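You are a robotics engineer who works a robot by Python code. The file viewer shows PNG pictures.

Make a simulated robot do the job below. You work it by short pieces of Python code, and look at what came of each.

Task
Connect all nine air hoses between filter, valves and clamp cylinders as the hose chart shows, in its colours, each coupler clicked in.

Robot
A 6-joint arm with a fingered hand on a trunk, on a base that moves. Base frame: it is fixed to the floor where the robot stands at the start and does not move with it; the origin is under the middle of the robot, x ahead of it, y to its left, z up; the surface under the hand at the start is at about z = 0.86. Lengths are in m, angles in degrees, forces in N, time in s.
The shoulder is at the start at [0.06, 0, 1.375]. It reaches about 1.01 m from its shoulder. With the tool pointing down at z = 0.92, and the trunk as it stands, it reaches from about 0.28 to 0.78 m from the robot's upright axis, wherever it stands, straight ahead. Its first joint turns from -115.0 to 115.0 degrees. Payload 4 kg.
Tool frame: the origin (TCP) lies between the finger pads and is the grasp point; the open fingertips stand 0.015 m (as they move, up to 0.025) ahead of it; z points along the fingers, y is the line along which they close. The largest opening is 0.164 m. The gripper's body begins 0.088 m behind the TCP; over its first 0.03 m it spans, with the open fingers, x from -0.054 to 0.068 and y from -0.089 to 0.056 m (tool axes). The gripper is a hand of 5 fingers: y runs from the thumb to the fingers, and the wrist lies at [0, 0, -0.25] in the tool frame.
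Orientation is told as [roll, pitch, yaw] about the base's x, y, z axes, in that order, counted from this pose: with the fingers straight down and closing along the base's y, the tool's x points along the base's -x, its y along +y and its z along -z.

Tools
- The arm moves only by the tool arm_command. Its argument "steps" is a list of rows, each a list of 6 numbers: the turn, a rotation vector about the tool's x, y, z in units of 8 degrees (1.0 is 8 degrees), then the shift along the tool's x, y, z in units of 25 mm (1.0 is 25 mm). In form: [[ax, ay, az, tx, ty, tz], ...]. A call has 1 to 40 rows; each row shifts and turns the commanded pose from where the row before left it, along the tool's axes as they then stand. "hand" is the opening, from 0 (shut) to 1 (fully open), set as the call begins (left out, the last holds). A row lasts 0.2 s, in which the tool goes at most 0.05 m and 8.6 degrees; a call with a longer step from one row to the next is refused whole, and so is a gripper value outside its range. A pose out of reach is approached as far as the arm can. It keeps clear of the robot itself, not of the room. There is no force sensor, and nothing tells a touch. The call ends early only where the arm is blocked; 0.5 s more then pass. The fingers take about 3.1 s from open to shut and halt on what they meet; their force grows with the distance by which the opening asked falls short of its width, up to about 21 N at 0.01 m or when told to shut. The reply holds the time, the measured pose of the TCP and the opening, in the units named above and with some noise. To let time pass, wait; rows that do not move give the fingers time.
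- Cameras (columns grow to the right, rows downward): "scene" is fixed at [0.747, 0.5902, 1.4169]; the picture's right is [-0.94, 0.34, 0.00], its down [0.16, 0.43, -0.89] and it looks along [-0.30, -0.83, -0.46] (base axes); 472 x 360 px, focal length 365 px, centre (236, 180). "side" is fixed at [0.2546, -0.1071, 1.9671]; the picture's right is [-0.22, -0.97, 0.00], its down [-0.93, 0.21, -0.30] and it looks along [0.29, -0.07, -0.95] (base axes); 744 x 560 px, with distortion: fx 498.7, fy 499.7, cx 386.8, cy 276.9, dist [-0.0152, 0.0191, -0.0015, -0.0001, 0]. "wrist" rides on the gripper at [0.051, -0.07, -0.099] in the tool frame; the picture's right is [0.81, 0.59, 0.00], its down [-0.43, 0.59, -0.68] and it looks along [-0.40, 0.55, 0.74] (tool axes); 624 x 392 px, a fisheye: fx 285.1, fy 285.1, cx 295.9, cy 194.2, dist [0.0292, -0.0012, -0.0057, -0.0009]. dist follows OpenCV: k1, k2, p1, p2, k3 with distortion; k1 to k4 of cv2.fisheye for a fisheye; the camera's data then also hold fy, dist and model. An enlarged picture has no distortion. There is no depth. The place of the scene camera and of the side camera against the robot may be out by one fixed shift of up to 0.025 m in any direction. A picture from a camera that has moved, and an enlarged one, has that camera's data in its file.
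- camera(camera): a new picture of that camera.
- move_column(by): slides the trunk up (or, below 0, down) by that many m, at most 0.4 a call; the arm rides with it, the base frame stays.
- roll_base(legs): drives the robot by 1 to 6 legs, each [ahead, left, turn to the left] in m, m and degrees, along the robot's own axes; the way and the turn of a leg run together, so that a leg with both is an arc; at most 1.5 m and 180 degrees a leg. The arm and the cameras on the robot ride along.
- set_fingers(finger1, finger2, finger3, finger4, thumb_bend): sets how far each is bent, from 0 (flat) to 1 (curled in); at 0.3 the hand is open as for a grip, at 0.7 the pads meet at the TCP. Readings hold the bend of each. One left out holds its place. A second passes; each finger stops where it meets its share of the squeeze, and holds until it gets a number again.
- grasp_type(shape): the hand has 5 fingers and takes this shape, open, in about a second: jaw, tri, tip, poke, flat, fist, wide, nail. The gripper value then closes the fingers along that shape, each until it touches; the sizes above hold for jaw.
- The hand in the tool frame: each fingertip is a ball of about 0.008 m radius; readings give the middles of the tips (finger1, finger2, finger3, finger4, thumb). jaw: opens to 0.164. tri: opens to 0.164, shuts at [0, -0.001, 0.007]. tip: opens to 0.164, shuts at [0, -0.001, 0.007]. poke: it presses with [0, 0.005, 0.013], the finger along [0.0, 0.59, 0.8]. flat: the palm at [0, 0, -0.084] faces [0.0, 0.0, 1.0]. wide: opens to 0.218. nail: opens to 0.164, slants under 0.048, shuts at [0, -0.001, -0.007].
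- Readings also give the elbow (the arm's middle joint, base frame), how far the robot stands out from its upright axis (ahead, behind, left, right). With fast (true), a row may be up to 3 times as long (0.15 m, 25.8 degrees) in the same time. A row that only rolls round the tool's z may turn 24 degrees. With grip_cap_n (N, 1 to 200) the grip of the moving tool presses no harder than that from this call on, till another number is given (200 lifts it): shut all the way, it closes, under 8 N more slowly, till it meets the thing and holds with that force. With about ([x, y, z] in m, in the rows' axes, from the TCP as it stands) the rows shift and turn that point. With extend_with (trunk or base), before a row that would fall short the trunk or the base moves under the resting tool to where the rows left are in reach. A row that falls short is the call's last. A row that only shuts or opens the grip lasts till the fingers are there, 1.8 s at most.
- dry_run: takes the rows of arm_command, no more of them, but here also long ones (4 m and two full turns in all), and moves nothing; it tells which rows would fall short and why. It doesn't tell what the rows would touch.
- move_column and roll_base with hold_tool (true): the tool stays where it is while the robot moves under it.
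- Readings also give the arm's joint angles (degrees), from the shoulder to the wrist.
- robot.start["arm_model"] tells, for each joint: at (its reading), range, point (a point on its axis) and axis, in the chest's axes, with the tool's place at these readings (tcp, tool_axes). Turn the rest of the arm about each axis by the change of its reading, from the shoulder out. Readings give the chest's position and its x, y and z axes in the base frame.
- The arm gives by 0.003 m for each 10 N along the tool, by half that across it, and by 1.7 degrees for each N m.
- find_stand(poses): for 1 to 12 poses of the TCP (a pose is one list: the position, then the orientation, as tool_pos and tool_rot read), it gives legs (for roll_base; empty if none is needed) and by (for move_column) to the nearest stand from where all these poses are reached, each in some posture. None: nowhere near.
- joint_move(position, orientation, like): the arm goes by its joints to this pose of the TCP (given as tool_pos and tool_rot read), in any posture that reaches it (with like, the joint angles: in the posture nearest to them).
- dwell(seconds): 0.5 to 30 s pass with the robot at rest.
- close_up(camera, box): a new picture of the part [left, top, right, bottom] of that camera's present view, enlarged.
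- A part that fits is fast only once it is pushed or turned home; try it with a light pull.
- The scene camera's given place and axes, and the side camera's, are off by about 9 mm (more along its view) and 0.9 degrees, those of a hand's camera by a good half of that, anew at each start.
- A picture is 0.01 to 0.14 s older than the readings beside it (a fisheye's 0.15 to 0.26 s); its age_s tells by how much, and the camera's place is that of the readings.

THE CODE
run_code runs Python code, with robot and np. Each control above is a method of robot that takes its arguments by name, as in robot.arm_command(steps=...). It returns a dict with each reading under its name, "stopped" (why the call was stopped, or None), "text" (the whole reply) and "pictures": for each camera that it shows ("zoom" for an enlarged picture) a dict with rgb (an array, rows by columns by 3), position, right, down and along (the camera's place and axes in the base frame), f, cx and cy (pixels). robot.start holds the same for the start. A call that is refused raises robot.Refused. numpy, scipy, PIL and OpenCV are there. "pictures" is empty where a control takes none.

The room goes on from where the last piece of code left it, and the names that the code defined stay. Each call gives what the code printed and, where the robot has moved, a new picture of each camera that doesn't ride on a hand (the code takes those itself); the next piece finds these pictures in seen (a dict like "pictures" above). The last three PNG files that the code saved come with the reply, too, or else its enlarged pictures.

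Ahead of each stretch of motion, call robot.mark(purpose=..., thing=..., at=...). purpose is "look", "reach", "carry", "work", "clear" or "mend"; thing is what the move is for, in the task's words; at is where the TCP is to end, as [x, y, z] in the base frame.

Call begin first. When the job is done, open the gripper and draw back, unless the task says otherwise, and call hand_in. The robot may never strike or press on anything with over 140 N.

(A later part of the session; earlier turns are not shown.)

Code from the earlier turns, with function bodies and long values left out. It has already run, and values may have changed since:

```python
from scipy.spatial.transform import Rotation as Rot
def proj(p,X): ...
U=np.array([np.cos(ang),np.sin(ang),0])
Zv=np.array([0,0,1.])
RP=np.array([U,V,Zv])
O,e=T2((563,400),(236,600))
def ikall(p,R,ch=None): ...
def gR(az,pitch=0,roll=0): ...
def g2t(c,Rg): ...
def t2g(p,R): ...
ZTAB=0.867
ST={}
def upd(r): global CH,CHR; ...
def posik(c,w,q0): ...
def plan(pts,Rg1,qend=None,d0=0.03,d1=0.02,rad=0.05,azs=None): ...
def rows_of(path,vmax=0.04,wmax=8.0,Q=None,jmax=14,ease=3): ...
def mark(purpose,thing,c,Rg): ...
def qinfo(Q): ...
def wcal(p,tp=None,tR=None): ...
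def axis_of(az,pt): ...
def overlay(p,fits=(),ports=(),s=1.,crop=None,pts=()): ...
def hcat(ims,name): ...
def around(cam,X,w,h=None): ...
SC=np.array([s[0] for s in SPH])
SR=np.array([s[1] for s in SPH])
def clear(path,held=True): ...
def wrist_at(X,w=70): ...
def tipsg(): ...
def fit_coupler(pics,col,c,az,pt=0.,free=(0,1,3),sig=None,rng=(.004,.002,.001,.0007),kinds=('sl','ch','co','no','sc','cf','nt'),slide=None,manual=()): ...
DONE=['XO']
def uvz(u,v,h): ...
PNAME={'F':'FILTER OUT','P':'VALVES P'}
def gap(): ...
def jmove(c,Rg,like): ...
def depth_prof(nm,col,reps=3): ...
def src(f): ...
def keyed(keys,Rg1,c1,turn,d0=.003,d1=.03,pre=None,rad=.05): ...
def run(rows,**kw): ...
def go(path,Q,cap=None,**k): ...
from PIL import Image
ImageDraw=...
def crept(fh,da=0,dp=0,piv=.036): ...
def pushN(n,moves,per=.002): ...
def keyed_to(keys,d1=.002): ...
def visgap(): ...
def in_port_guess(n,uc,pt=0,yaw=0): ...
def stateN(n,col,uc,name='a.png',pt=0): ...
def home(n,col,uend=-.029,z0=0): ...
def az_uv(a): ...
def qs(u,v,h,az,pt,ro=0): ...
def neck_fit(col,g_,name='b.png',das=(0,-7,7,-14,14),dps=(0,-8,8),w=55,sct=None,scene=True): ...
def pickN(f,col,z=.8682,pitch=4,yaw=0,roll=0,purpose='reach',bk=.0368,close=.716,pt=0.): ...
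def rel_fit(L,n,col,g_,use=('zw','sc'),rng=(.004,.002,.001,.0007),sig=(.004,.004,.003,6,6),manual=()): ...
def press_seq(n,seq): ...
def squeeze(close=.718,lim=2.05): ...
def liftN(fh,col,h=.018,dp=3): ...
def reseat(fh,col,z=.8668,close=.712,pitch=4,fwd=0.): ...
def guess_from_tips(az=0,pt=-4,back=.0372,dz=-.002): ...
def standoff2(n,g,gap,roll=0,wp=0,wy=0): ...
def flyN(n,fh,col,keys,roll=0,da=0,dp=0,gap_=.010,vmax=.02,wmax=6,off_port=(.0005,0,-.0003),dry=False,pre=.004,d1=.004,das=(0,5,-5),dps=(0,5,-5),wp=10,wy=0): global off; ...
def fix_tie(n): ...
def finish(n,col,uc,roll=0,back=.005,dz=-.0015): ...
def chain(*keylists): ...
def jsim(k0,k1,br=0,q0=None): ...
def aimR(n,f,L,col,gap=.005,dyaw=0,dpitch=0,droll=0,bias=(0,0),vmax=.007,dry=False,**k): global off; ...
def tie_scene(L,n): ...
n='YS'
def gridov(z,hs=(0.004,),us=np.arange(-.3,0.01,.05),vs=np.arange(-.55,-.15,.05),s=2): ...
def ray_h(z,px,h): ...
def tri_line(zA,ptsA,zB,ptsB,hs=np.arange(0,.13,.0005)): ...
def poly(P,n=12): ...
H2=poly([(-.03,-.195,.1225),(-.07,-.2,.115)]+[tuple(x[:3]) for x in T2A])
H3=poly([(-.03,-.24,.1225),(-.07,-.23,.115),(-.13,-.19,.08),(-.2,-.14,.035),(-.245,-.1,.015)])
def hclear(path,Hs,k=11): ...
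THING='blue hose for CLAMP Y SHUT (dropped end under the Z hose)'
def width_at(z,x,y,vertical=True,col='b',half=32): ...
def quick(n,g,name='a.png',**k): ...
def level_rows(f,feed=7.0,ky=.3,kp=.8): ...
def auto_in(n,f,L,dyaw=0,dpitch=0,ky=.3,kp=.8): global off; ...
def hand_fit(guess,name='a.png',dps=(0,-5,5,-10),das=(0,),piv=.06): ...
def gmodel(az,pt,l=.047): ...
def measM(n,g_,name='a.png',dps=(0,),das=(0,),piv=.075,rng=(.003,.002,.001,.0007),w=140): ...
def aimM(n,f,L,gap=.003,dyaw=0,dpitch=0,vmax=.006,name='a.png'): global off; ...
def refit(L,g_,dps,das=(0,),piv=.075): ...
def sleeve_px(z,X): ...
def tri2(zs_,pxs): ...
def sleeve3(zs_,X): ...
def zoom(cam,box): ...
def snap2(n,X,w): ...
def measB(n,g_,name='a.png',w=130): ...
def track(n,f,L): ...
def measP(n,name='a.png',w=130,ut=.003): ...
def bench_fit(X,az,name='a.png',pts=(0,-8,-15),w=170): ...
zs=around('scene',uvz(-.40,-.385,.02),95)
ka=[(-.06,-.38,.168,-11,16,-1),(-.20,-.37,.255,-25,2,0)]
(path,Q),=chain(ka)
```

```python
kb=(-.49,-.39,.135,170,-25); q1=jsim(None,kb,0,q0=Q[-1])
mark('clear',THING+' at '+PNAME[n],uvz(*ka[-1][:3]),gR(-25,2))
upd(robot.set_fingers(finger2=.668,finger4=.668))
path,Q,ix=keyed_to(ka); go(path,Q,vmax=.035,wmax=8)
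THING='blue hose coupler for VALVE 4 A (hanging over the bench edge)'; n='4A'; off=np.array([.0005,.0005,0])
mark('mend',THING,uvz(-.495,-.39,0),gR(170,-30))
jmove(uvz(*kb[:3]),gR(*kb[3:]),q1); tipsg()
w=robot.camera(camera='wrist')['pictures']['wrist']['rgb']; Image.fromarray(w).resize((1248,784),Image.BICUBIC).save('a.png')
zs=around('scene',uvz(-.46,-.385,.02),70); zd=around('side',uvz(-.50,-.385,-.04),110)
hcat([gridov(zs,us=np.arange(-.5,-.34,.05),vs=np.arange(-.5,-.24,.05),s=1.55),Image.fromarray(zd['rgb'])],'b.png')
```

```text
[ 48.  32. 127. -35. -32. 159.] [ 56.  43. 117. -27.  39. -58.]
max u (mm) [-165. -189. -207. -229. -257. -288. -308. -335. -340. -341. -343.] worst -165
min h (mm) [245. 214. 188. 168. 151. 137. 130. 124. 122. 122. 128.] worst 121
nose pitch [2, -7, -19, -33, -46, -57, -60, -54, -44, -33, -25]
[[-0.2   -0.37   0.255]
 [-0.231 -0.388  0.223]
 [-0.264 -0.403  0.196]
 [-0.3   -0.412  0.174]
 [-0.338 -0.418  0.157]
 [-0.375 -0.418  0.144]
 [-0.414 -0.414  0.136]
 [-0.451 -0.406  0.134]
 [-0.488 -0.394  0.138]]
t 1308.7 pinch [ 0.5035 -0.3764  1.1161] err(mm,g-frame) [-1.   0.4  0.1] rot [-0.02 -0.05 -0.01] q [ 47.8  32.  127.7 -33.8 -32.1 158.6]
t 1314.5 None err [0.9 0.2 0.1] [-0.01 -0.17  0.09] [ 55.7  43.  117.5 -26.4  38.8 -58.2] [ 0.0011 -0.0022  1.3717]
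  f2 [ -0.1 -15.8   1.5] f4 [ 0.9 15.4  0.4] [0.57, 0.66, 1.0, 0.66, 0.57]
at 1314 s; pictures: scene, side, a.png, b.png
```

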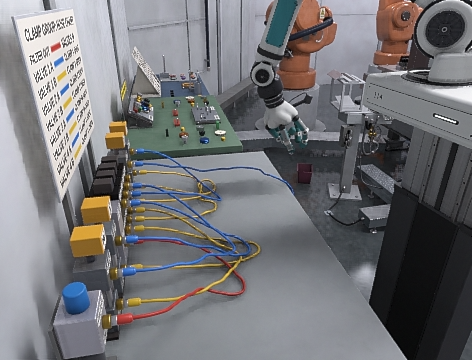

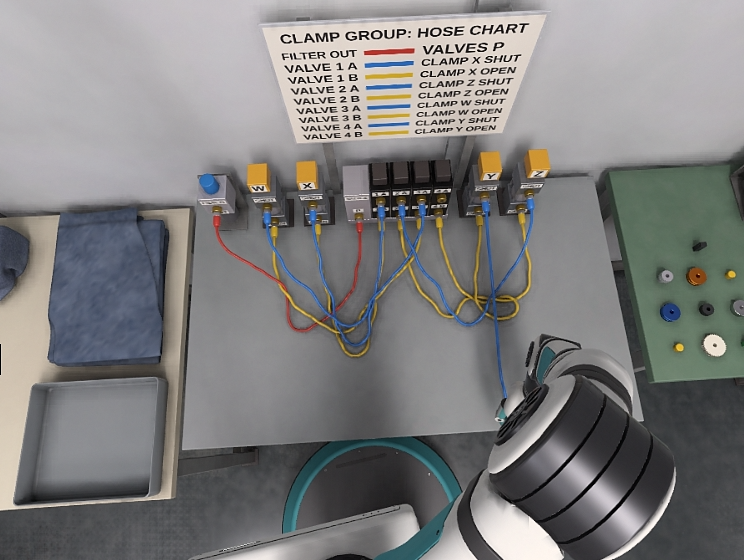

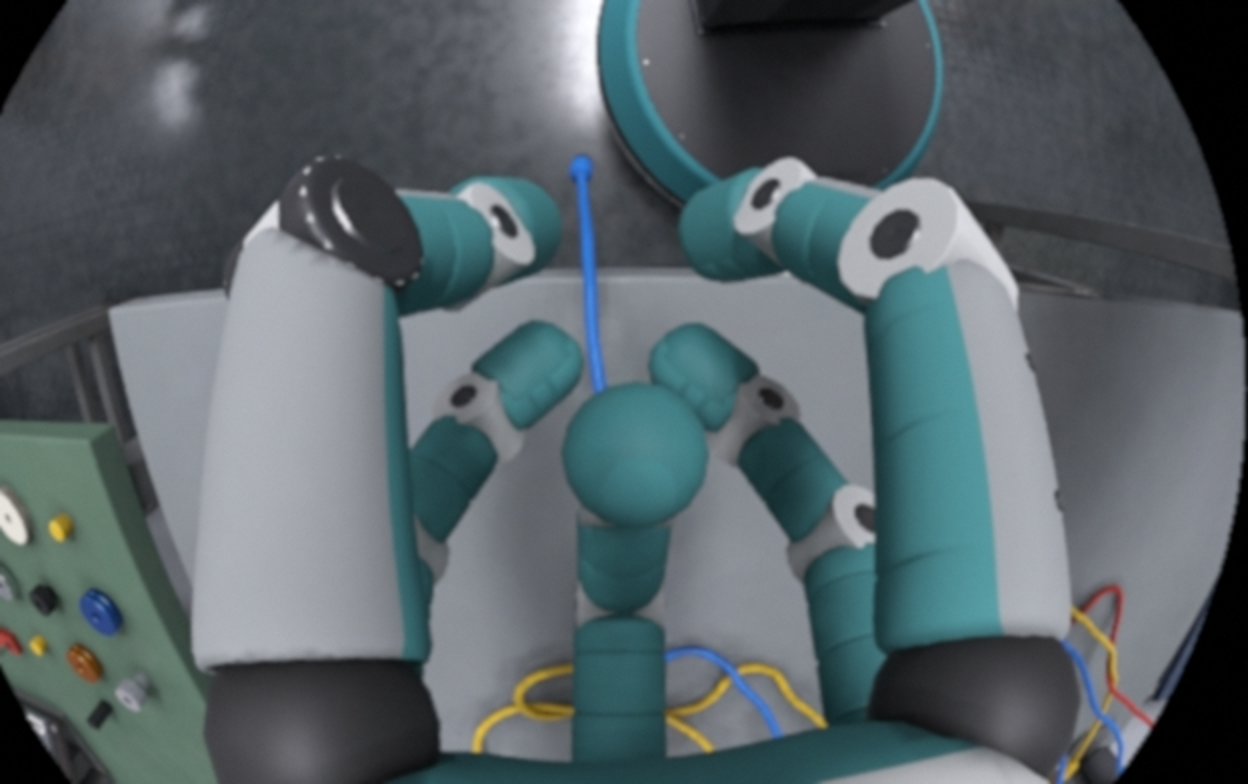

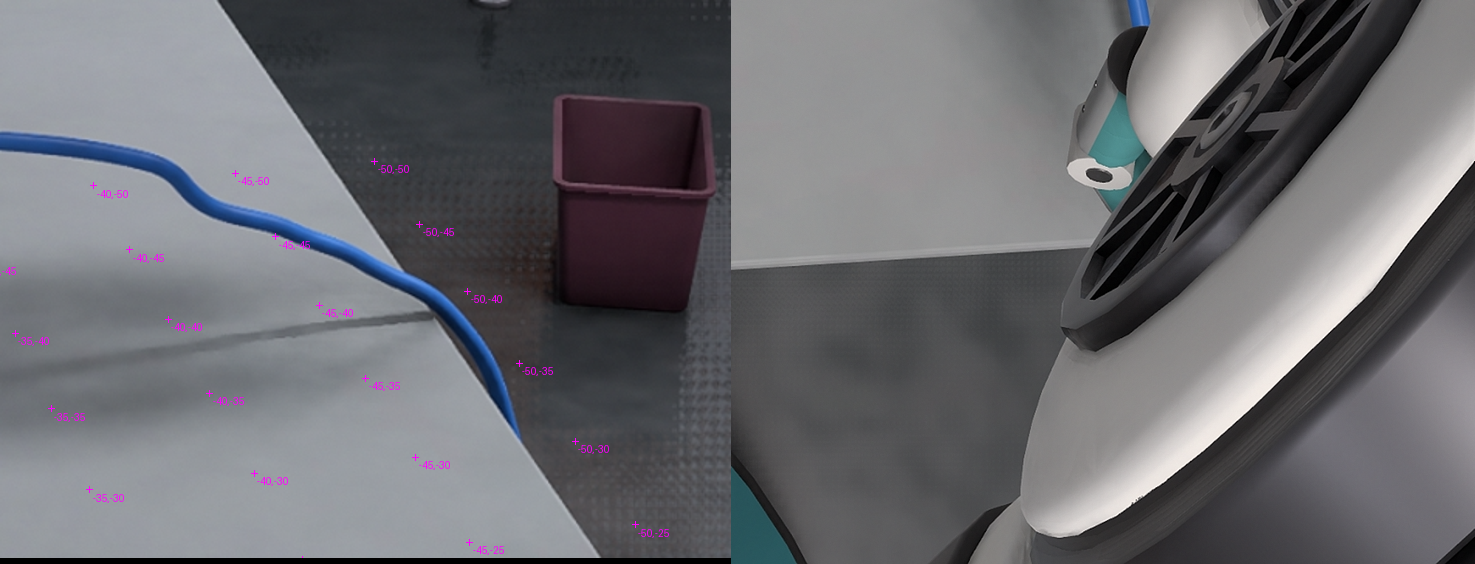

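```python
zw=wcal(wrist_at(uvz(-.50,-.395,-.03),150),ST['cp']+off,ST['cR'])
im=zw['rgb'].astype(int); m=((im[...,2]-im[...,0]>60)&(im[...,2]-im[...,1]>25))
ys=np.where(m.any(1))[0]; print(ys.min(),ys.max())
A7=[(np.where(m[y])[0].mean(),y) for y in range(ys.min()+5,ys.max()-3,14) if m[y].any()]; W7=[int(m[y].sum()) for _,y in A7]
B7=(np.array([(0,141),(80,147),(155,165),(190,190),(220,210),(280,228),(340,250),(400,280),(430,296),(465,330),(495,375),(515,425)]))/1.55
T7=tri_line(zw,A7,zs,B7,np.arange(-.16,.07,.0005))
for a,w_,t in zip(A7,W7,T7): print(np.round(a),w_,np.round(t,4),'size-dist %.3f'%(.00607*zw['f']/w_), 'tri-dist %.3f'%((uvz(*t[:3])-zw['position'])@zw['along']))
Image.fromarray(zw['rgb']).save('a.png')
```

```text
152 620
[292. 157.] 29 [-0.546  -0.4002 -0.052  47.2476] size-dist 0.223 tri-dist 0.290
[292. 171.] 43 [-0.5424 -0.4003 -0.0515 40.7429] size-dist 0.150 tri-dist 0.291
[291. 185.] 45 [-0.5389 -0.4006 -0.0515 33.999 ] size-dist 0.144 tri-dist 0.292
[290. 199.] 35 [-0.5353 -0.4009 -0.051  27.207 ] size-dist 0.185 tri-dist 0.293
[293. 213.] 19 [-0.5316 -0.4001 -0.05   21.1795] size-dist 0.340 tri-dist 0.293
[294. 227.] 20 [-0.528  -0.3997 -0.0495 14.8251] size-dist 0.323 tri-dist 0.294
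[296. 241.] 20 [-0.5244 -0.3994 -0.0485  8.3285] size-dist 0.323 tri-dist 0.294
[297. 255.] 21 [-0.5207 -0.399  -0.0475  1.9132] size-dist 0.308 tri-dist 0.295
[298. 269.] 22 [-0.5172 -0.3986 -0.0415  0.3246] size-dist 0.294 tri-dist 0.290
[300. 283.] 22 [-0.5139 -0.398  -0.034   0.1608] size-dist 0.294 tri-dist 0.284
[302. 297.] 23 [-0.5108 -0.3975 -0.0265  0.2929] size-dist 0.281 tri-dist 0.278
[303. 311.] 23 [-0.5076 -0.3973 -0.022   0.2583] size-dist 0.281 tri-dist 0.275
[304. 325.] 24 [-0.5045 -0.3971 -0.017   0.4229] size-dist 0.269 tri-dist 0.272
[304. 339.] 24 [-0.5014 -0.3969 -0.0125  0.25  ] size-dist 0.269 tri-dist 0.268
[304. 353.] 24 [-0.4985 -0.3969 -0.008   0.2309] size-dist 0.269 tri-dist 0.265
[306. 367.] 24 [-0.4955 -0.3966 -0.0045  0.4312] size-dist 0.269 tri-dist 0.263
[307. 381.] 25 [-0.4925 -0.3962 -0.0015  0.2124] size-dist 0.258 tri-dist 0.261
[308. 395.] 25 [-0.4896 -0.396   0.002   0.3671] size-dist 0.258 tri-dist 0.259
[309. 409.] 25 [-0.4867 -0.3958  0.005   0.3028] size-dist 0.258 tri-dist 0.257
[310. 423.] 24 [-0.4837 -0.3956  0.0075  0.4731] size-dist 0.269 tri-dist 0.255
[310. 437.] 25 [-0.4806 -0.3955  0.009   0.484 ] size-dist 0.258 tri-dist 0.255
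[310. 451.] 24 [-0.4776 -0.3954  0.011   0.4424] size-dist 0.269 tri-dist 0.254
[311. 465.] 25 [-0.4747 -0.3953  0.013   0.4975] size-dist 0.258 tri-dist 0.253
[311. 479.] 25 [-0.4717 -0.3953  0.015   0.3119] size-dist 0.258 tri-dist 0.252
[312. 493.] 25 [-0.4688 -0.3951  0.017   0.4133] size-dist 0.258 tri-dist 0.252
[313. 507.] 25 [-0.4659 -0.3949  0.019   0.4701] size-dist 0.258 tri-dist 0.251
[315. 521.] 25 [-0.4629 -0.3944  0.0205  0.3828] size-dist 0.258 tri-dist 0.250
[316. 535.] 26 [-0.4601 -0.3941  0.0225  0.4268] size-dist 0.249 tri-dist 0.249
[318. 549.] 26 [-0.4573 -0.3936  0.0245  0.5554] size-dist 0.249 tri-dist 0.248
[320. 563.] 26 [-0.4545 -0.3932  0.0265  0.5135] size-dist 0.249 tri-dist 0.247
[322. 577.] 26 [-0.4515 -0.3927  0.028   0.1861] size-dist 0.249 tri-dist 0.247
[324. 591.] 26 [-0.4486 -0.3923  0.0295  0.1986] size-dist 0.249 tri-dist 0.247
[326. 605.] 26 [-0.4457 -0.3918  0.031   0.5137] size-dist 0.249 tri-dist 0.246
at 1314 s; pictures: a.png
```

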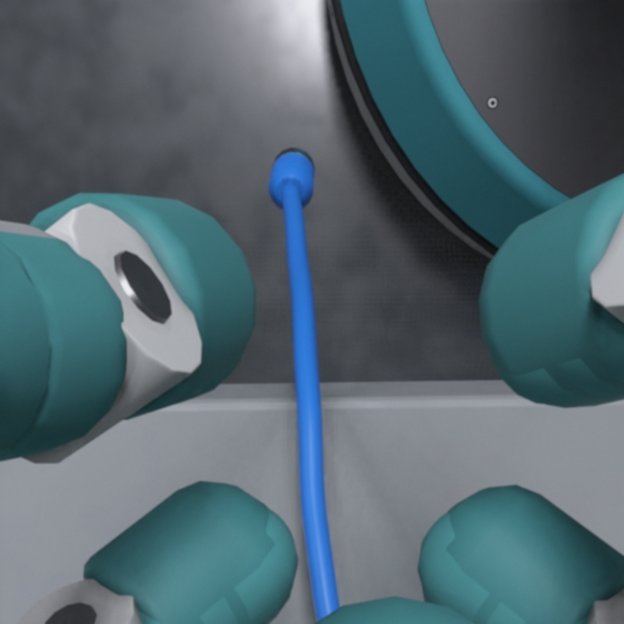

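```python
zc=wcal(wrist_at(ray_h(zw,(292,178),-.11),40),ST['cp']+off,ST['cR']); best=None
for h in (-.10,-.115,-.13):
  for pt in (-70,-80):
    S=ray_h(zw,(292,180),h)
    try: g=fit_coupler([zc],'b',S+axis_of(168,pt)*.02,168,pt,free=(0,1,2,3,4),sig=(.004,.004,.015,15,8))
    except Exception as e: print(e); continue
    s=sum(g['n'])*g['inl']; print(h,pt,np.round(RP@(g['c']-O),4)[:2],round(g['c'][2]-ZTAB,4),round(g['az']),round(g['pt']),g['n'],round(g['inl'],2))
    if best is None or s>best[0]: best=(s,g)
g=best[1]; nk=g['c']-axis_of(g['az'],g['pt'])*.0364; print('neck',np.round(RP@(nk-O),4)[:2],nk[2]-ZTAB); overlay(zc,[g],s=1).save('a.png')
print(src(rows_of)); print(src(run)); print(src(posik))
```

```text
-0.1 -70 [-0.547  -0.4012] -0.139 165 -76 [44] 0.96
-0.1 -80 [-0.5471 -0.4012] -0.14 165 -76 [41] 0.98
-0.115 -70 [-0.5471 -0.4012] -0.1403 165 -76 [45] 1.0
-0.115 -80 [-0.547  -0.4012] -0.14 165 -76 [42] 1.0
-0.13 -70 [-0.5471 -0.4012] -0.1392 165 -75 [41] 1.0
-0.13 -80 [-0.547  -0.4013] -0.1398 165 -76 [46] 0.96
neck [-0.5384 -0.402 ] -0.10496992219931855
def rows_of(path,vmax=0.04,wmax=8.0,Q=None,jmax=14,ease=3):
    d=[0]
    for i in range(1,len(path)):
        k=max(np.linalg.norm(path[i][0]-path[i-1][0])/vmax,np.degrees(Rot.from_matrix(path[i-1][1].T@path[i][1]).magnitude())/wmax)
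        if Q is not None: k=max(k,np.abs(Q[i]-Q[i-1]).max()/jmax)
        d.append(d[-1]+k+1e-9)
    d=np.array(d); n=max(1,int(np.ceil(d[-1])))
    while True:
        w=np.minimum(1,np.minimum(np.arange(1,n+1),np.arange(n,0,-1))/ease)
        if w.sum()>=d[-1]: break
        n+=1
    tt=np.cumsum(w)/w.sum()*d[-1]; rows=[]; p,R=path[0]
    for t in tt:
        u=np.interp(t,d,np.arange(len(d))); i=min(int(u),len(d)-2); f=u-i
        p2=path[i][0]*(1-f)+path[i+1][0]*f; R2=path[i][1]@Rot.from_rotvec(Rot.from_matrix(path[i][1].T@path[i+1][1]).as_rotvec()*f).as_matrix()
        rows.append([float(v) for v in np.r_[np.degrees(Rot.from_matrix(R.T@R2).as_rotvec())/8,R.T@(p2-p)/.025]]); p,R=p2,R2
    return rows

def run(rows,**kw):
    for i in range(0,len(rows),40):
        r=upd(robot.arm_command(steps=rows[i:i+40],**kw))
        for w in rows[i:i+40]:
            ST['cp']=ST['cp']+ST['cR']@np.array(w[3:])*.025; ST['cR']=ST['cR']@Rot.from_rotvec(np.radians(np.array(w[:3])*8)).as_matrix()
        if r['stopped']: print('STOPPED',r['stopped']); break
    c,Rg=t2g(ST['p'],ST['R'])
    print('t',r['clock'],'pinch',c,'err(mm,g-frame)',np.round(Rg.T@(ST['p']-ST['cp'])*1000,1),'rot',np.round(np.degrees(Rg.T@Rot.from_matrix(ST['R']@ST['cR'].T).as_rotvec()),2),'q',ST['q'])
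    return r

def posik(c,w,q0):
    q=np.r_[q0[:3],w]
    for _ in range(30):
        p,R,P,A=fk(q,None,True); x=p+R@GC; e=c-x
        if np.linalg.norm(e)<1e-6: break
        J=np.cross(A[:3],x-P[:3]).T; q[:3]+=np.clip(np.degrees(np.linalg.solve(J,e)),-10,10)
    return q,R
at 1314 s; pictures: a.png
```

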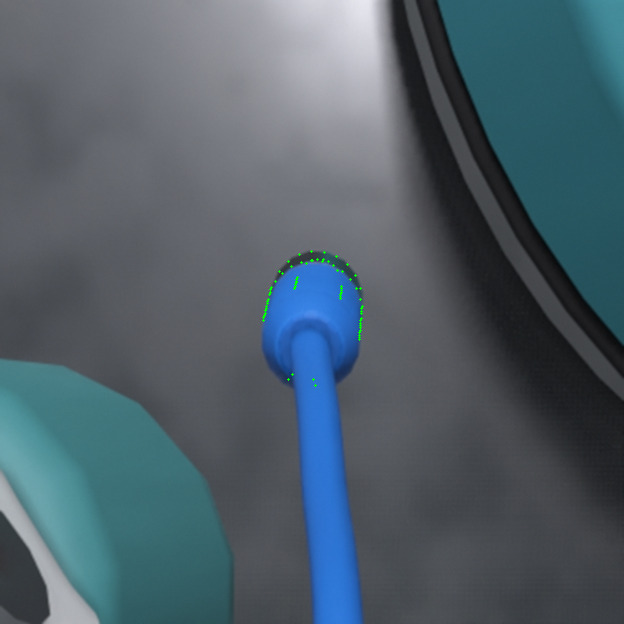

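```python
Rg1=gR(167,-77); hov=nk+Rg1@np.array([-.004,0,.025])-off
print([(s[0].astype(int).tolist(),s[1]) for s in ikall(*g2t(hov,Rg1))])
qe=[s[0] for s in ikall(*g2t(hov,Rg1)) if s[0][4]<0][0]
pts=[uvz(-.555,-.398,.075),uvz(-.578,-.402,-.03),hov+Rg1@np.array([-.01,0,.008]),hov]
path,Q=plan(pts,Rg1,qend=qe,d0=0,d1=.05,rad=.04); qinfo(Q)
HD=poly([(-.03,-.38,.1225),(-.1,-.38,.11),(-.2,-.382,.075),(-.3,-.385,.06),(-.40,-.388,.055),(-.446,-.392,.031),(-.487,-.396,.005),(-.511,-.3975,-.0265),(-.525,-.40,-.06),(-.538,-.402,-.105),(-.55,-.401,-.155)])
def bclear(path,k=11):
    d=[]
    for p,R in path:
        X=(SC@R.T+p); u=(X-O)@U; h=X[:,2]-ZTAB; d.append((np.hypot(np.clip(-.491-u,0,None),np.clip(h,0,None))-SR).min())
    d=np.array(d); print('bench',np.round(d[np.linspace(0,len(d)-1,k).astype(int)]*1000).astype(int),'worst',round(d.min()*1000))
bclear(path); hclear(path,(HD,)); bclear([g2t(nk,Rg1)],1)
ix=np.linspace(0,len(path)-1,9).astype(int); print(np.round(Q[ix])); print(np.round([path[i][0]-path[i][1][:,2]*.25 for i in ix],3))
rows=rows_of(path,Q=Q,vmax=.025,wmax=6,jmax=9); print(len(rows)); r=robot.dry_run(steps=rows); print(r['text'])
```

```text
[([98, 80, 110, 112, 31, 124], True), ([98, 80, 110, -68, -31, -56], True)]
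q min [ 56.  43. 110. -71. -31. -58.] max [100.  80. 128. -26.  39. -55.] end [ 98.  80. 110. -68. -31. -56.] ok True
bench [126 110  97  87  77  69  69  72  72  68  60] worst 60
[102  96  92  85  77  69  58  51  42  33  22] worst 22
bench [36] worst 36
[[ 56.  43. 117. -26.  39. -58.]
 [ 59.  44. 121. -31.  32. -58.]
 [ 64.  45. 125. -38.  21. -57.]
 [ 72.  48. 128. -46.   8. -57.]
 [ 81.  53. 128. -55.  -6. -56.]
 [ 91.  60. 125. -63. -18. -55.]
 [ 98.  69. 120. -69. -28. -55.]
 [100.  75. 115. -70. -31. -55.]
 [ 98.  80. 110. -68. -31. -56.]]
[[ 0.309 -0.366  1.235]
 [ 0.275 -0.359  1.218]
 [ 0.227 -0.349  1.203]
 [ 0.17  -0.342  1.181]
 [ 0.112 -0.337  1.149]
 [ 0.057 -0.33   1.107]
 [ 0.016 -0.321  1.059]
 [ 0.007 -0.318  1.019]
 [ 0.016 -0.319  0.988]]
15
every row is in reach
fingertips at the last pose, as now bent (base frame): [[0.118, -0.321, 0.751], [0.144, -0.333, 0.766], [0.094, -0.336, 0.8], [0.138, -0.363, 0.766], [0.108, -0.361, 0.75]]
at 1314 s; pictures: scene, side
```

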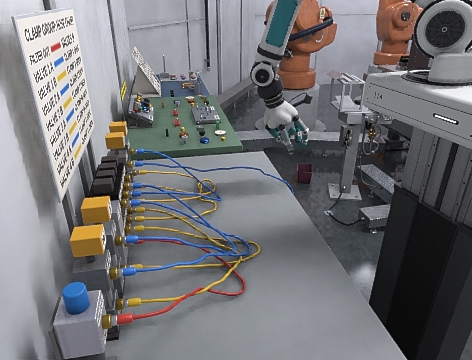

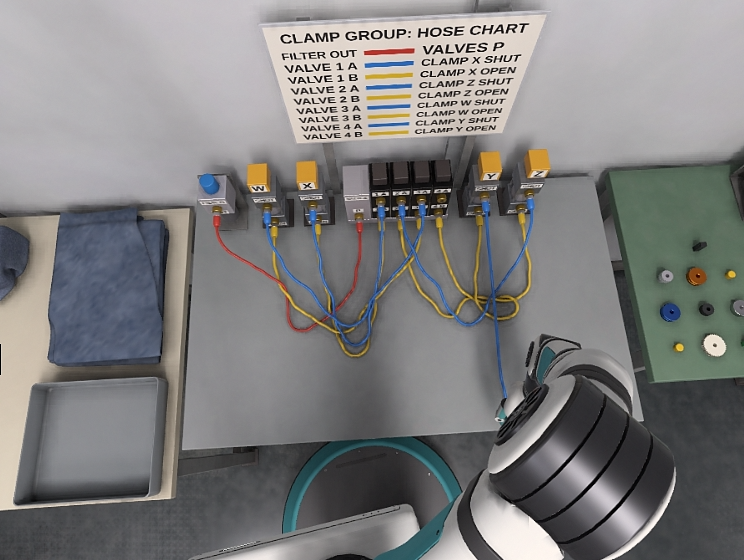

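```python
mark('mend',THING,nk,Rg1)
r=run(rows); tipsg()
def air_fit(c,az,pt,name='a.png',w=125):
    zw=wcal(wrist_at(c-axis_of(az,pt)*.014,w),ST['cp']+off,ST['cR']); cc,Rg=t2g(ST['cp']+off,ST['cR']); best=None
    for dx in (0,-.005,.005):
        try: g=fit_coupler([zw],'b',c+axis_of(az,pt)*dx,az,pt,free=(0,1,2,3,4),sig=(.005,.005,.005,15,5))
        except Exception: continue
        s=sum(g['n'])*g['inl']
        if best is None or s>best[0]: best=(s,g)
    g=best[1]; a=Rg.T@axis_of(g['az'],g['pt']); ch=Rg.T@(g['c']-cc); g['g']=dict(c=ch,az=np.degrees(np.arctan2(a[1],a[0])),pt=np.degrees(np.arcsin(a[2]))); g['neck']=g['c']-axis_of(g['az'],g['pt'])*.0364
    print('in hand collar',np.round(ch*1000,1),'yaw %.1f pitch %.1f'%(g['g']['az'],g['g']['pt']),'neck',np.round(Rg.T@(g['neck']-cc)*1000,1),'| world az %.0f pt %.1f'%(g['az'],g['pt']),g['n'],round(g['inl'],2))
    w_=robot.camera(camera='wrist')['pictures']['wrist']['rgb']; hcat([overlay(zw,[g],s=1),Image.fromarray(w_).resize((936,588),Image.BICUBIC)],name); return g
if not r['stopped']: g=air_fit(g['c'],g['az'],g['pt'])
```

```text
t 1318.5 pinch [ 0.1407 -0.3482  0.7654] err(mm,g-frame) [0.4 0.4 1. ] rot [ 0.1   0.3  -0.17] q [ 98.   80.3 109.8 -68.1 -31.5 -55.4]
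  f2 [ -0.1 -15.8   1.5] f4 [ 0.9 15.4  0.4] [0.57, 0.66, 1.0, 0.66, 0.57]
in hand collar [ 39.6   0.2 -28.1] yaw 0.1 pitch 4.6 neck [  3.3   0.1 -31. ] | world az 167 pt -72.4 [67] 0.94
at 1319 s; pictures: scene, side, a.png
```

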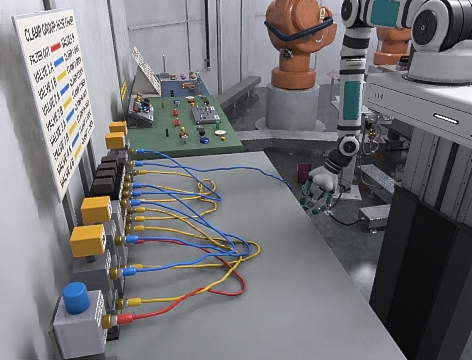

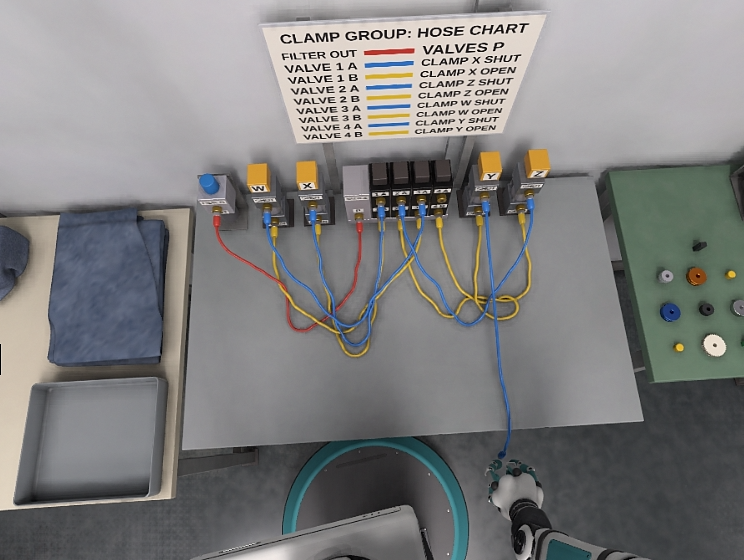

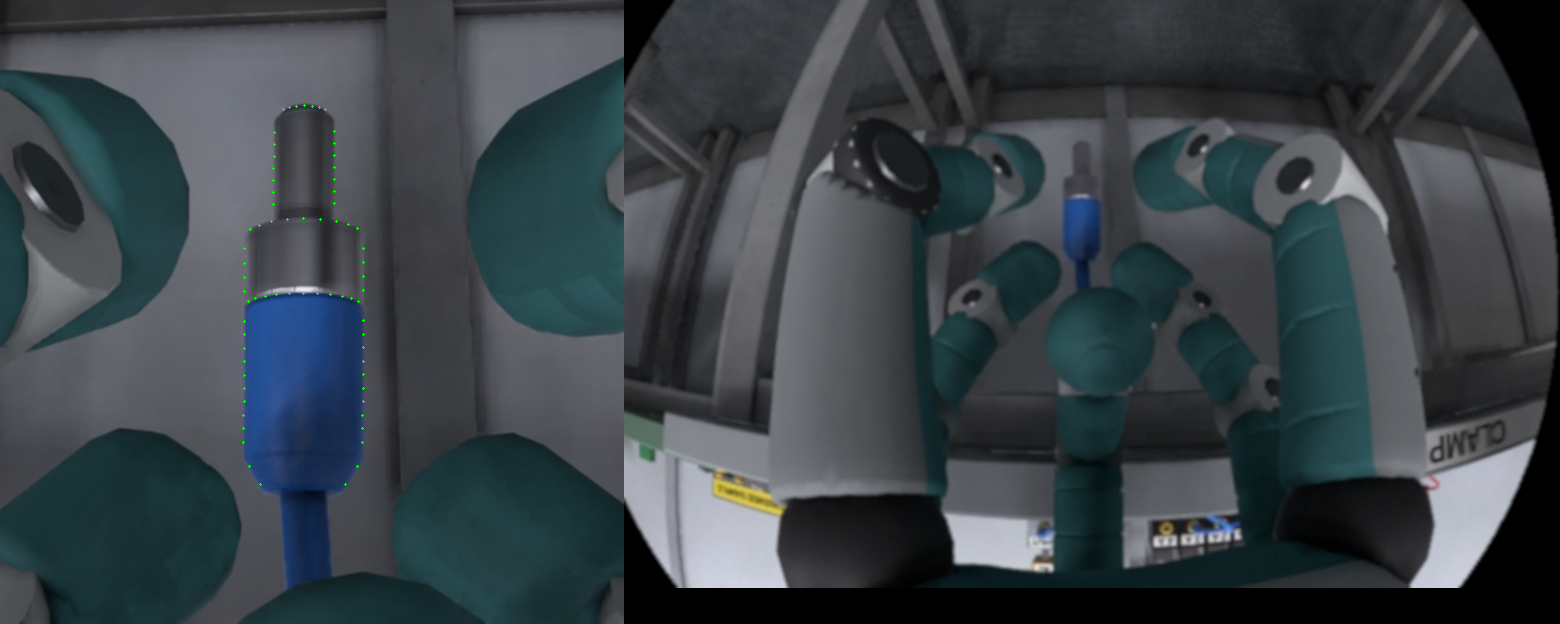

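```python
zd=around('side',g['neck']-U*.015,50)
im=Image.fromarray(zd['rgb']).resize((1116,840),Image.BICUBIC); D=ImageDraw.Draw(im); T=ST['tips']@ST['R'].T+ST['p']
for X,c in [(T[1],(255,0,255)),(T[3],(255,0,255)),(T[0],(255,128,0)),(T[4],(255,128,0)),(g['neck'],(255,0,0)),(nk,(0,255,0)),(g['c'],(255,255,0))]:
    x,y=proj(zd,X[None])[0]*1.5; r_=(.008 if c[2]==255 or c[1]==128 else .001)*zd['f']*1.5/((X-zd['position'])@zd['along']); D.ellipse([x-r_,y-r_,x+r_,y+r_],outline=c)
im.save('a.png'); print('px/mm',zd['f']*1.5/((nk-zd['position'])@zd['along'])/1000)
```

```text
px/mm 9.588500913235247
at 1319 s; pictures: a.png
```

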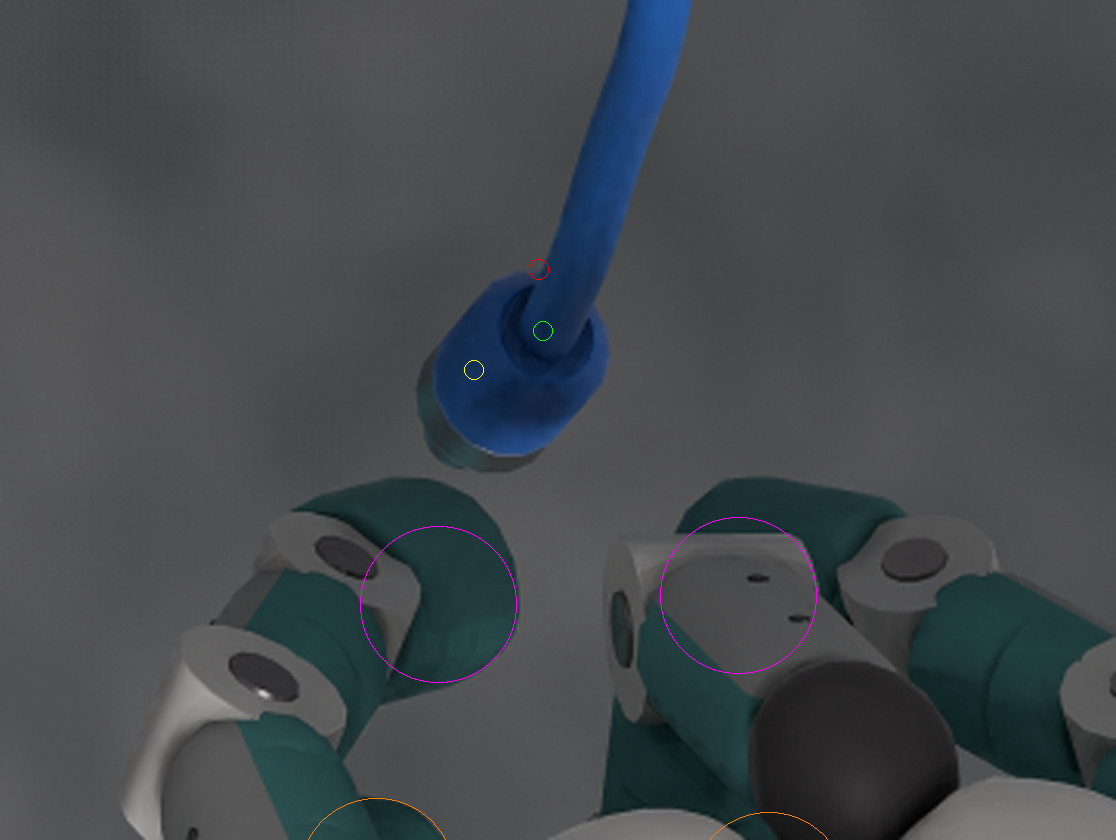

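```python
cc,Rg=t2g(ST['cp'],ST['cR']); nk2=cc+off+Rg@np.array([.003,.0001,-.028]); Rg1=gR(167,-74)
goal=nk2-Rg1@np.array([-.0003,0,.0027])-off
path,Q=plan([goal+Rg1@np.array([0,0,.010]),goal],Rg1,d0=0,d1=.009,rad=.004); bclear(path); go(path,Q,vmax=.008,wmax=3); tipsg()
g=air_fit(nk2+axis_of(167,-74)*.0364,167,-74,'b.png')
def side_view(X,name='a.png'):
    zd=around('side',X,40); im=Image.fromarray(zd['rgb']).resize((1116,840),Image.BICUBIC); D=ImageDraw.Draw(im); T=ST['tips']@ST['R'].T+ST['p']
    for Y in (T[1],T[3]):
        x,y=proj(zd,Y[None])[0]*1.5; r_=.008*zd['f']*1.5/((Y-zd['position'])@zd['along']); D.ellipse([x-r_,y-r_,x+r_,y+r_],outline=(255,0,255))
    im.save(name)
side_view(nk2)
```

```text
bench [60 57 54 51 48 45 43 40 37 34 31] worst 31
t 1320.0 pinch [ 0.1705 -0.3541  0.7562] err(mm,g-frame) [-0.9 -0.6  0. ] rot [ 0.03  0.2  -0.18] q [ 90.8  80.8 108.5 -61.4 -29.5 -54.5]
  f2 [ -0.1 -15.8   1.5] f4 [ 0.9 15.4  0.4] [0.57, 0.66, 1.0, 0.66, 0.57]
in hand collar [35.9  0.5  0.8] yaw 0.2 pitch -0.3 neck [-0.5  0.4  1. ] | world az 168 pt -74.3 [67] 1.0
at 1320 s; pictures: scene, side, b.png, a.png
```

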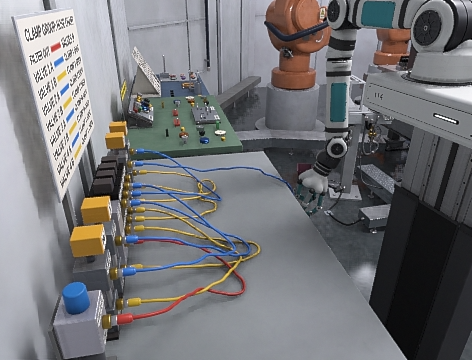

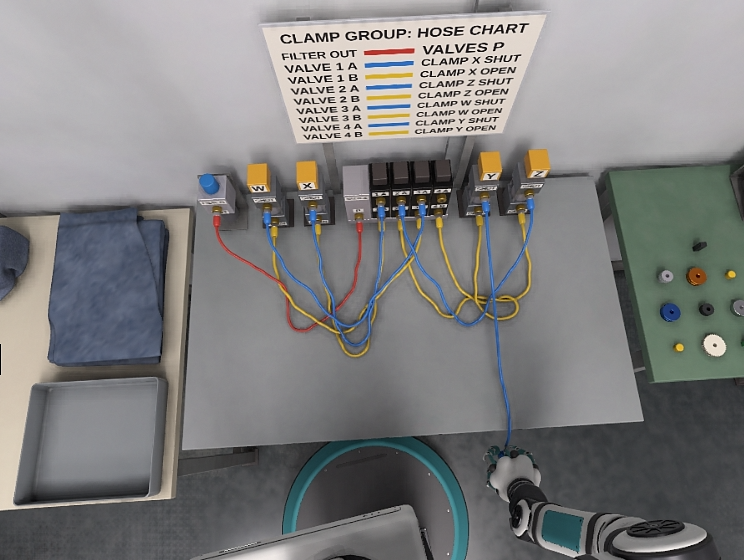

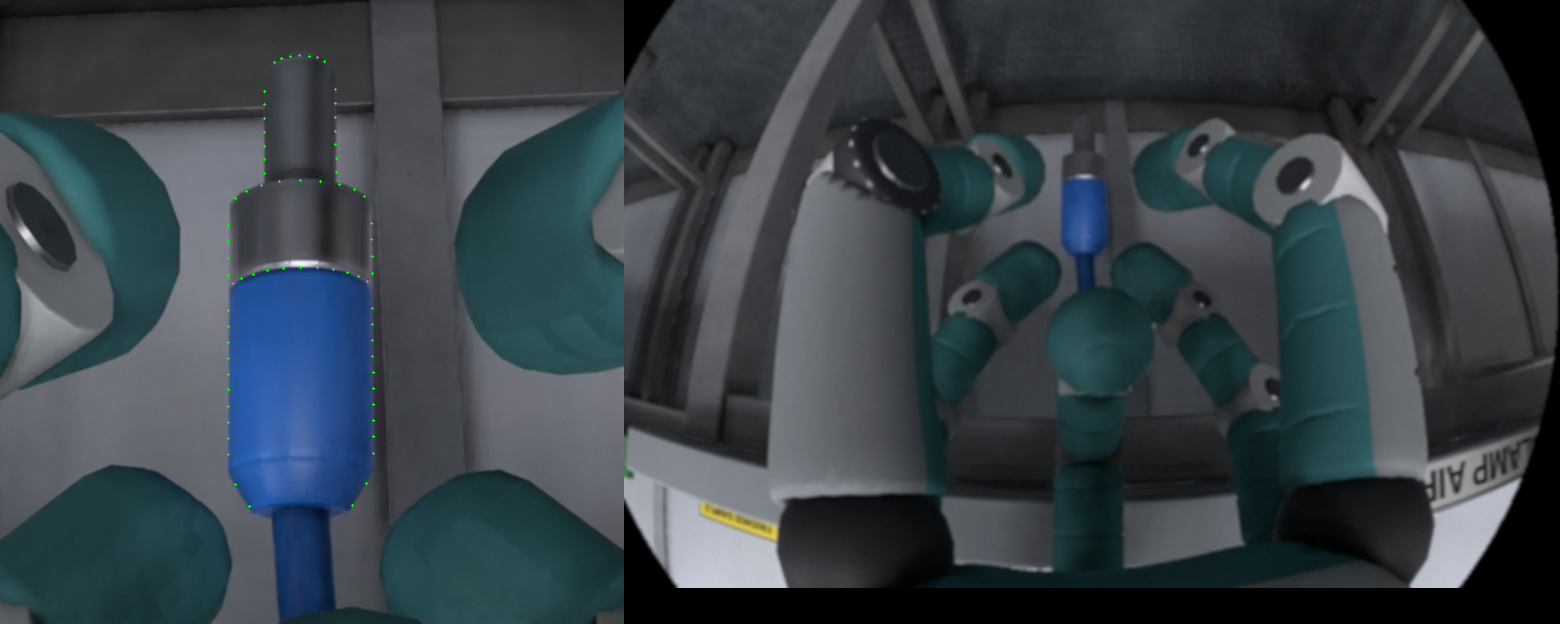

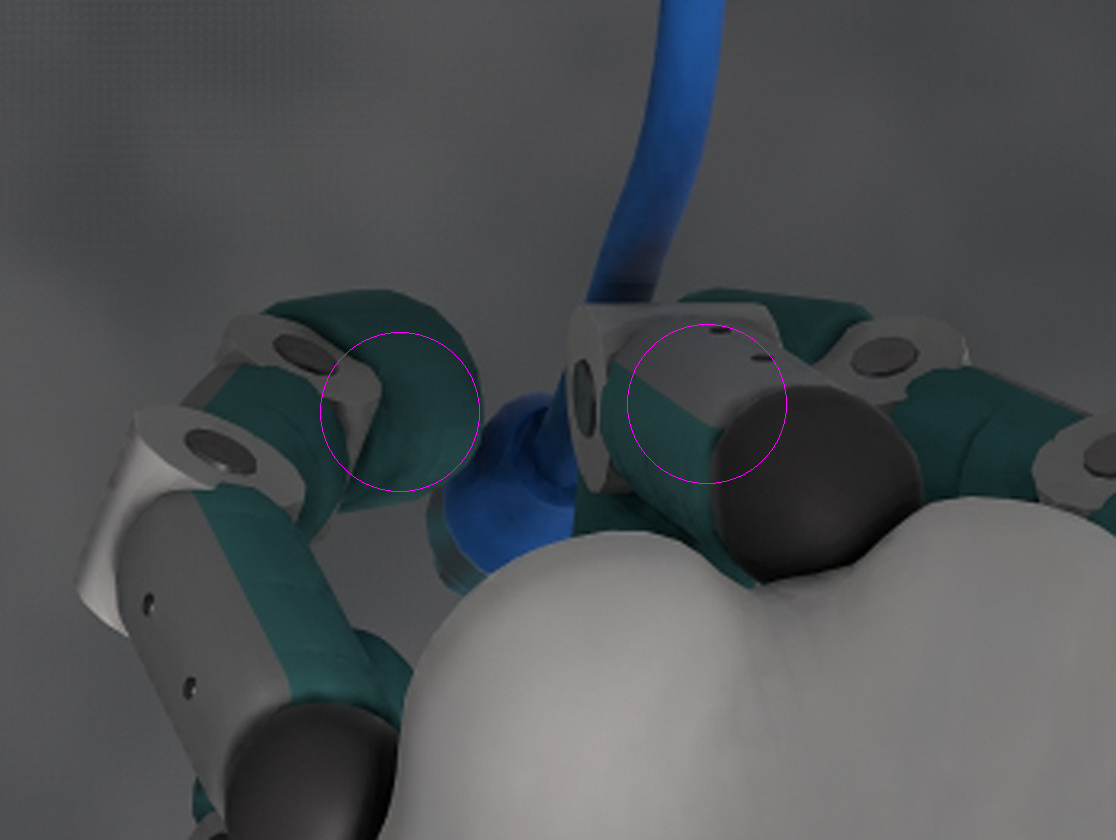

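```python
upd(robot.set_fingers(finger2=.716,finger4=.716)); tipsg(); print('vis',[round(visgap(),2) for _ in range(2)],'gap %.1f'%gap())
g=air_fit(g['c']+axis_of(167,-74)*.0015,g['az'],g['pt'],'b.png'); side_view(nk2)
```

```text
f2 [ 1.6 -9.3  2.7] f4 [ 1.8 10.2  1.3] [0.57, 0.69, 1.0, 0.69, 0.57]
vis [3.62, 3.62] gap 19.5
in hand collar [37.7 -0.1  3.3] yaw -0.9 pitch 1.4 neck [1.3 0.5 2.4] | world az 164 pt -72.6 [64] 0.96
at 1321 s; pictures: scene, side, b.png, a.png
```

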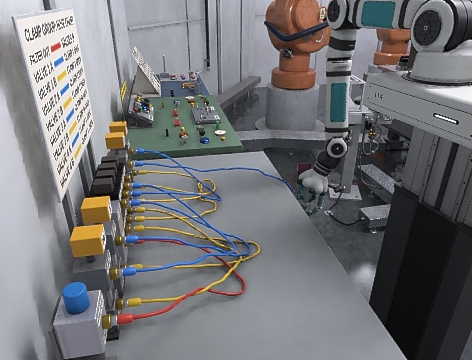

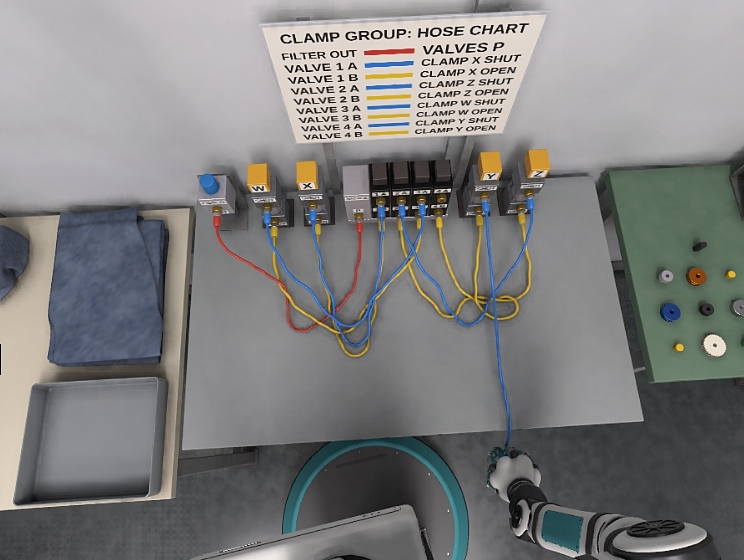

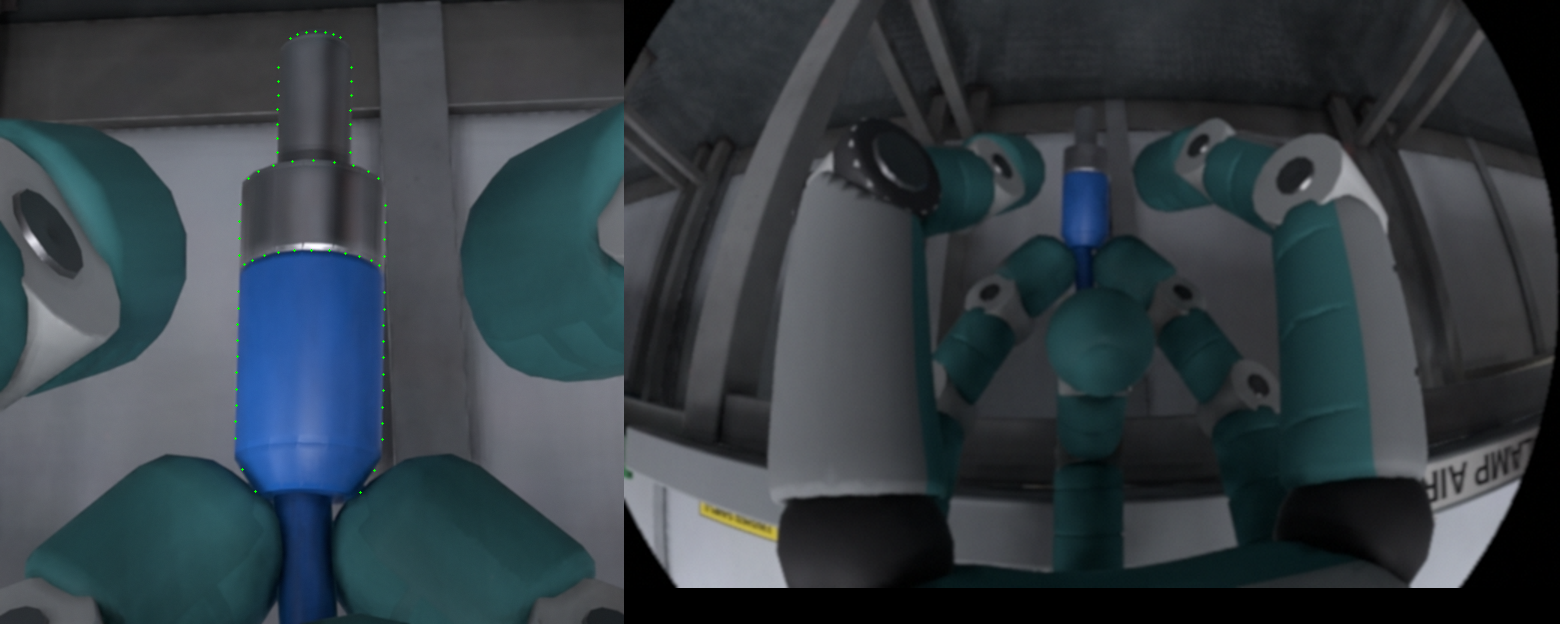

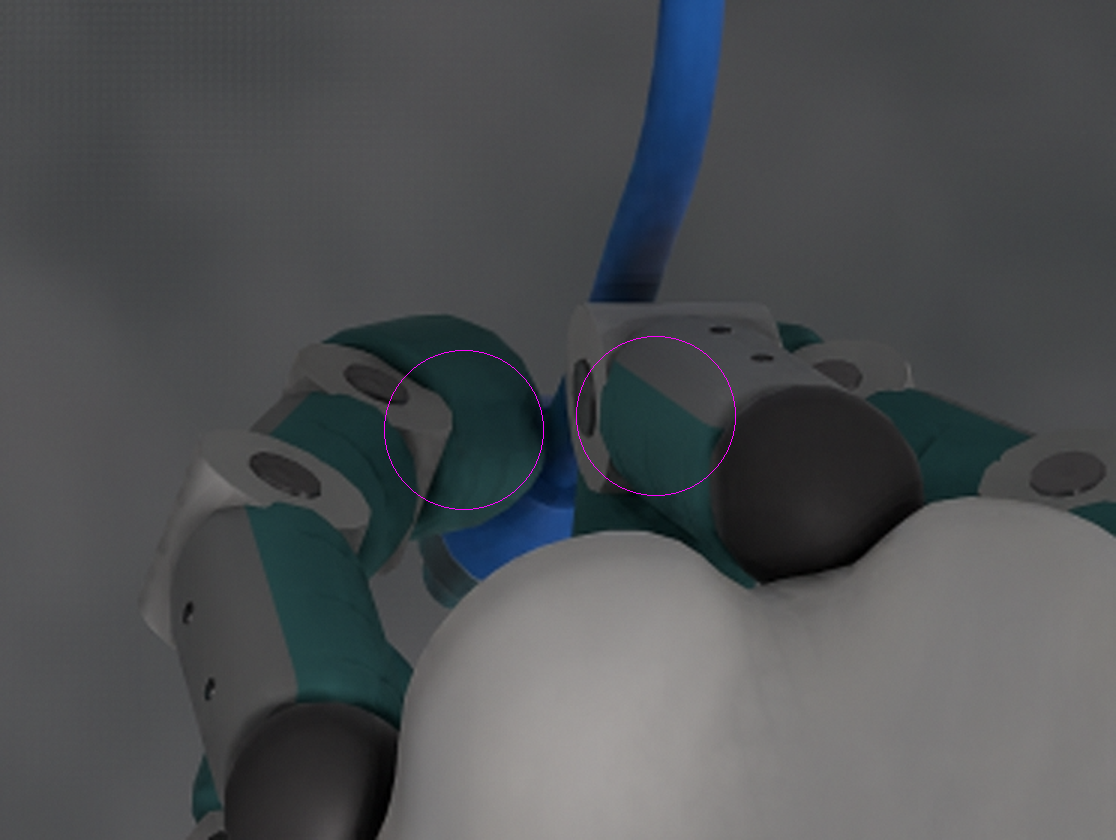

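```python
THING='blue hose coupler for VALVE 4 A'; fh=dict(c=np.array([.038,0,.003]),az=-1,pt=0)
cA,RgA=uvz(-.555,-.355,.10),gR(158,-12); qe=[s[0] for s in ikall(*g2t(cA,RgA)) if s[0][4]>0][0]; print(qe)
pA,QA=plan([uvz(-.573,-.402,-.035),uvz(-.583,-.392,.045),cA],RgA,qend=qe,d0=0.005,d1=.0,rad=.05); qinfo(QA); bclear(pA)
ix=np.linspace(0,len(pA)-1,9).astype(int); print(np.round(QA[ix])); print(np.round([Rot.from_matrix(t2g(*pA[i])[1]).as_euler('ZYX',degrees=True)*[1,-1,1] for i in ix]))
kk=[(-.50,-.28,.112,125,0,0),(-.42,-.22,.115,84,7,0),(-.315,-.205,.12,42,11,0),(-.21,-.245,.128,6,13,0),(-.125,-.28,.128,-7,12,0)]
sv=dict(ST); ST['cp'],ST['cR']=pA[-1]; ST['q']=QA[-1]
try:
    offB=np.array([.0005,0,-.0003]); c1,Rg1=standoff2('4A',crept(fh,3,0),.012,0,10,3); pB,QB,ixB=keyed(kk,Rg1,c1-offB,0,d1=.004,pre=U*.004-Zv*.004); qinfo(QB); clear(pB); hclear(pB,(H2,H3,HD[:50])); print(np.round(QB[ixB]))
finally: ST.update(sv)
pAll=pA+pB[1:]; QAll=np.r_[QA,QB[1:]]; rows=rows_of(pAll,Q=QAll,vmax=.024,wmax=6.5,jmax=10); print(len(rows)); print(robot.dry_run(steps=rows[:40])['text'])
```

```text
[ 57.  52. 115. -27.  47. -46.]
q min [ 57.  52. 108. -61. -29. -55.] max [ 91.  81. 120. -27.  47. -46.] end [ 57.  52. 115. -27.  47. -46.] ok True
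bench [ 31  41  47  51  56  64  73  83  89  97 106] worst 31
[[ 90.  81. 108. -61. -29. -55.]
 [ 90.  76. 113. -59. -24. -54.]
 [ 86.  69. 117. -55. -16. -53.]
 [ 81.  64. 119. -50.  -5. -52.]
 [ 75.  59. 120. -45.   7. -51.]
 [ 70.  56. 120. -39.  19. -49.]
 [ 65.  54. 118. -34.  31. -48.]
 [ 61.  53. 116. -30.  40. -47.]
 [ 57.  52. 115. -27.  47. -46.]]
[[167. -74.  -0.]
 [164. -69.  -2.]
 [163. -61.  -3.]
 [163. -51.  -2.]
 [163. -41.  -2.]
 [161. -32.  -1.]
 [160. -23.  -1.]
 [158. -17.  -0.]
 [158. -12.   0.]]
Traceback (most recent call last):
  File "code549", line 8, in <module>
    offB=np.array([.0005,0,-.0003]); c1,Rg1=standoff2('4A',crept(fh,3,0),.012,0,10,3); pB,QB,ixB=keyed(kk,Rg1,c1-offB,0,d1=.004,pre=U*.004-Zv*.004); qinfo(QB); clear(pB); hclear(pB,(H2,H3,HD[:50])); print(np.round(QB[ixB]))
                                                                                                 ~~~~~^^^^^^^^^^^^^^^^^^^^^^^^^^^^^^^^^^^^^^^^^^^^^
  File "code229", line 11, in keyed
    p,R=g2t(c,gR(*a)); q2,e=ik(p,R,q,it=30); assert e<1e-3 and np.abs(q2-q).max()<45,('IK',c,a,q2); q=q2; out.append((p,R)); Q.append(q)
                            ~~^^^^^^^^^^^^^
  File "code12", line 17, in ik
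    pp,RR,P,A=fk(q,ch,True); e=np.r_[p-pp,0.3*Rot.from_matrix(R@RR.T).as_rotvec()]
              ~~^^^^^^^^^^^
  File "code12", line 10, in fk
    Ri=Rot.from_rotvec(JA[i]*np.radians(q[i]-QA[i])).as_matrix()
                       ~~~~~^~~~~~~~~~~~~~~~~~~~~~~
ValueError: operands could not be broadcast together with shapes (3,) (6,)
at 1321 s; pictures: none, as the robot has not moved
```

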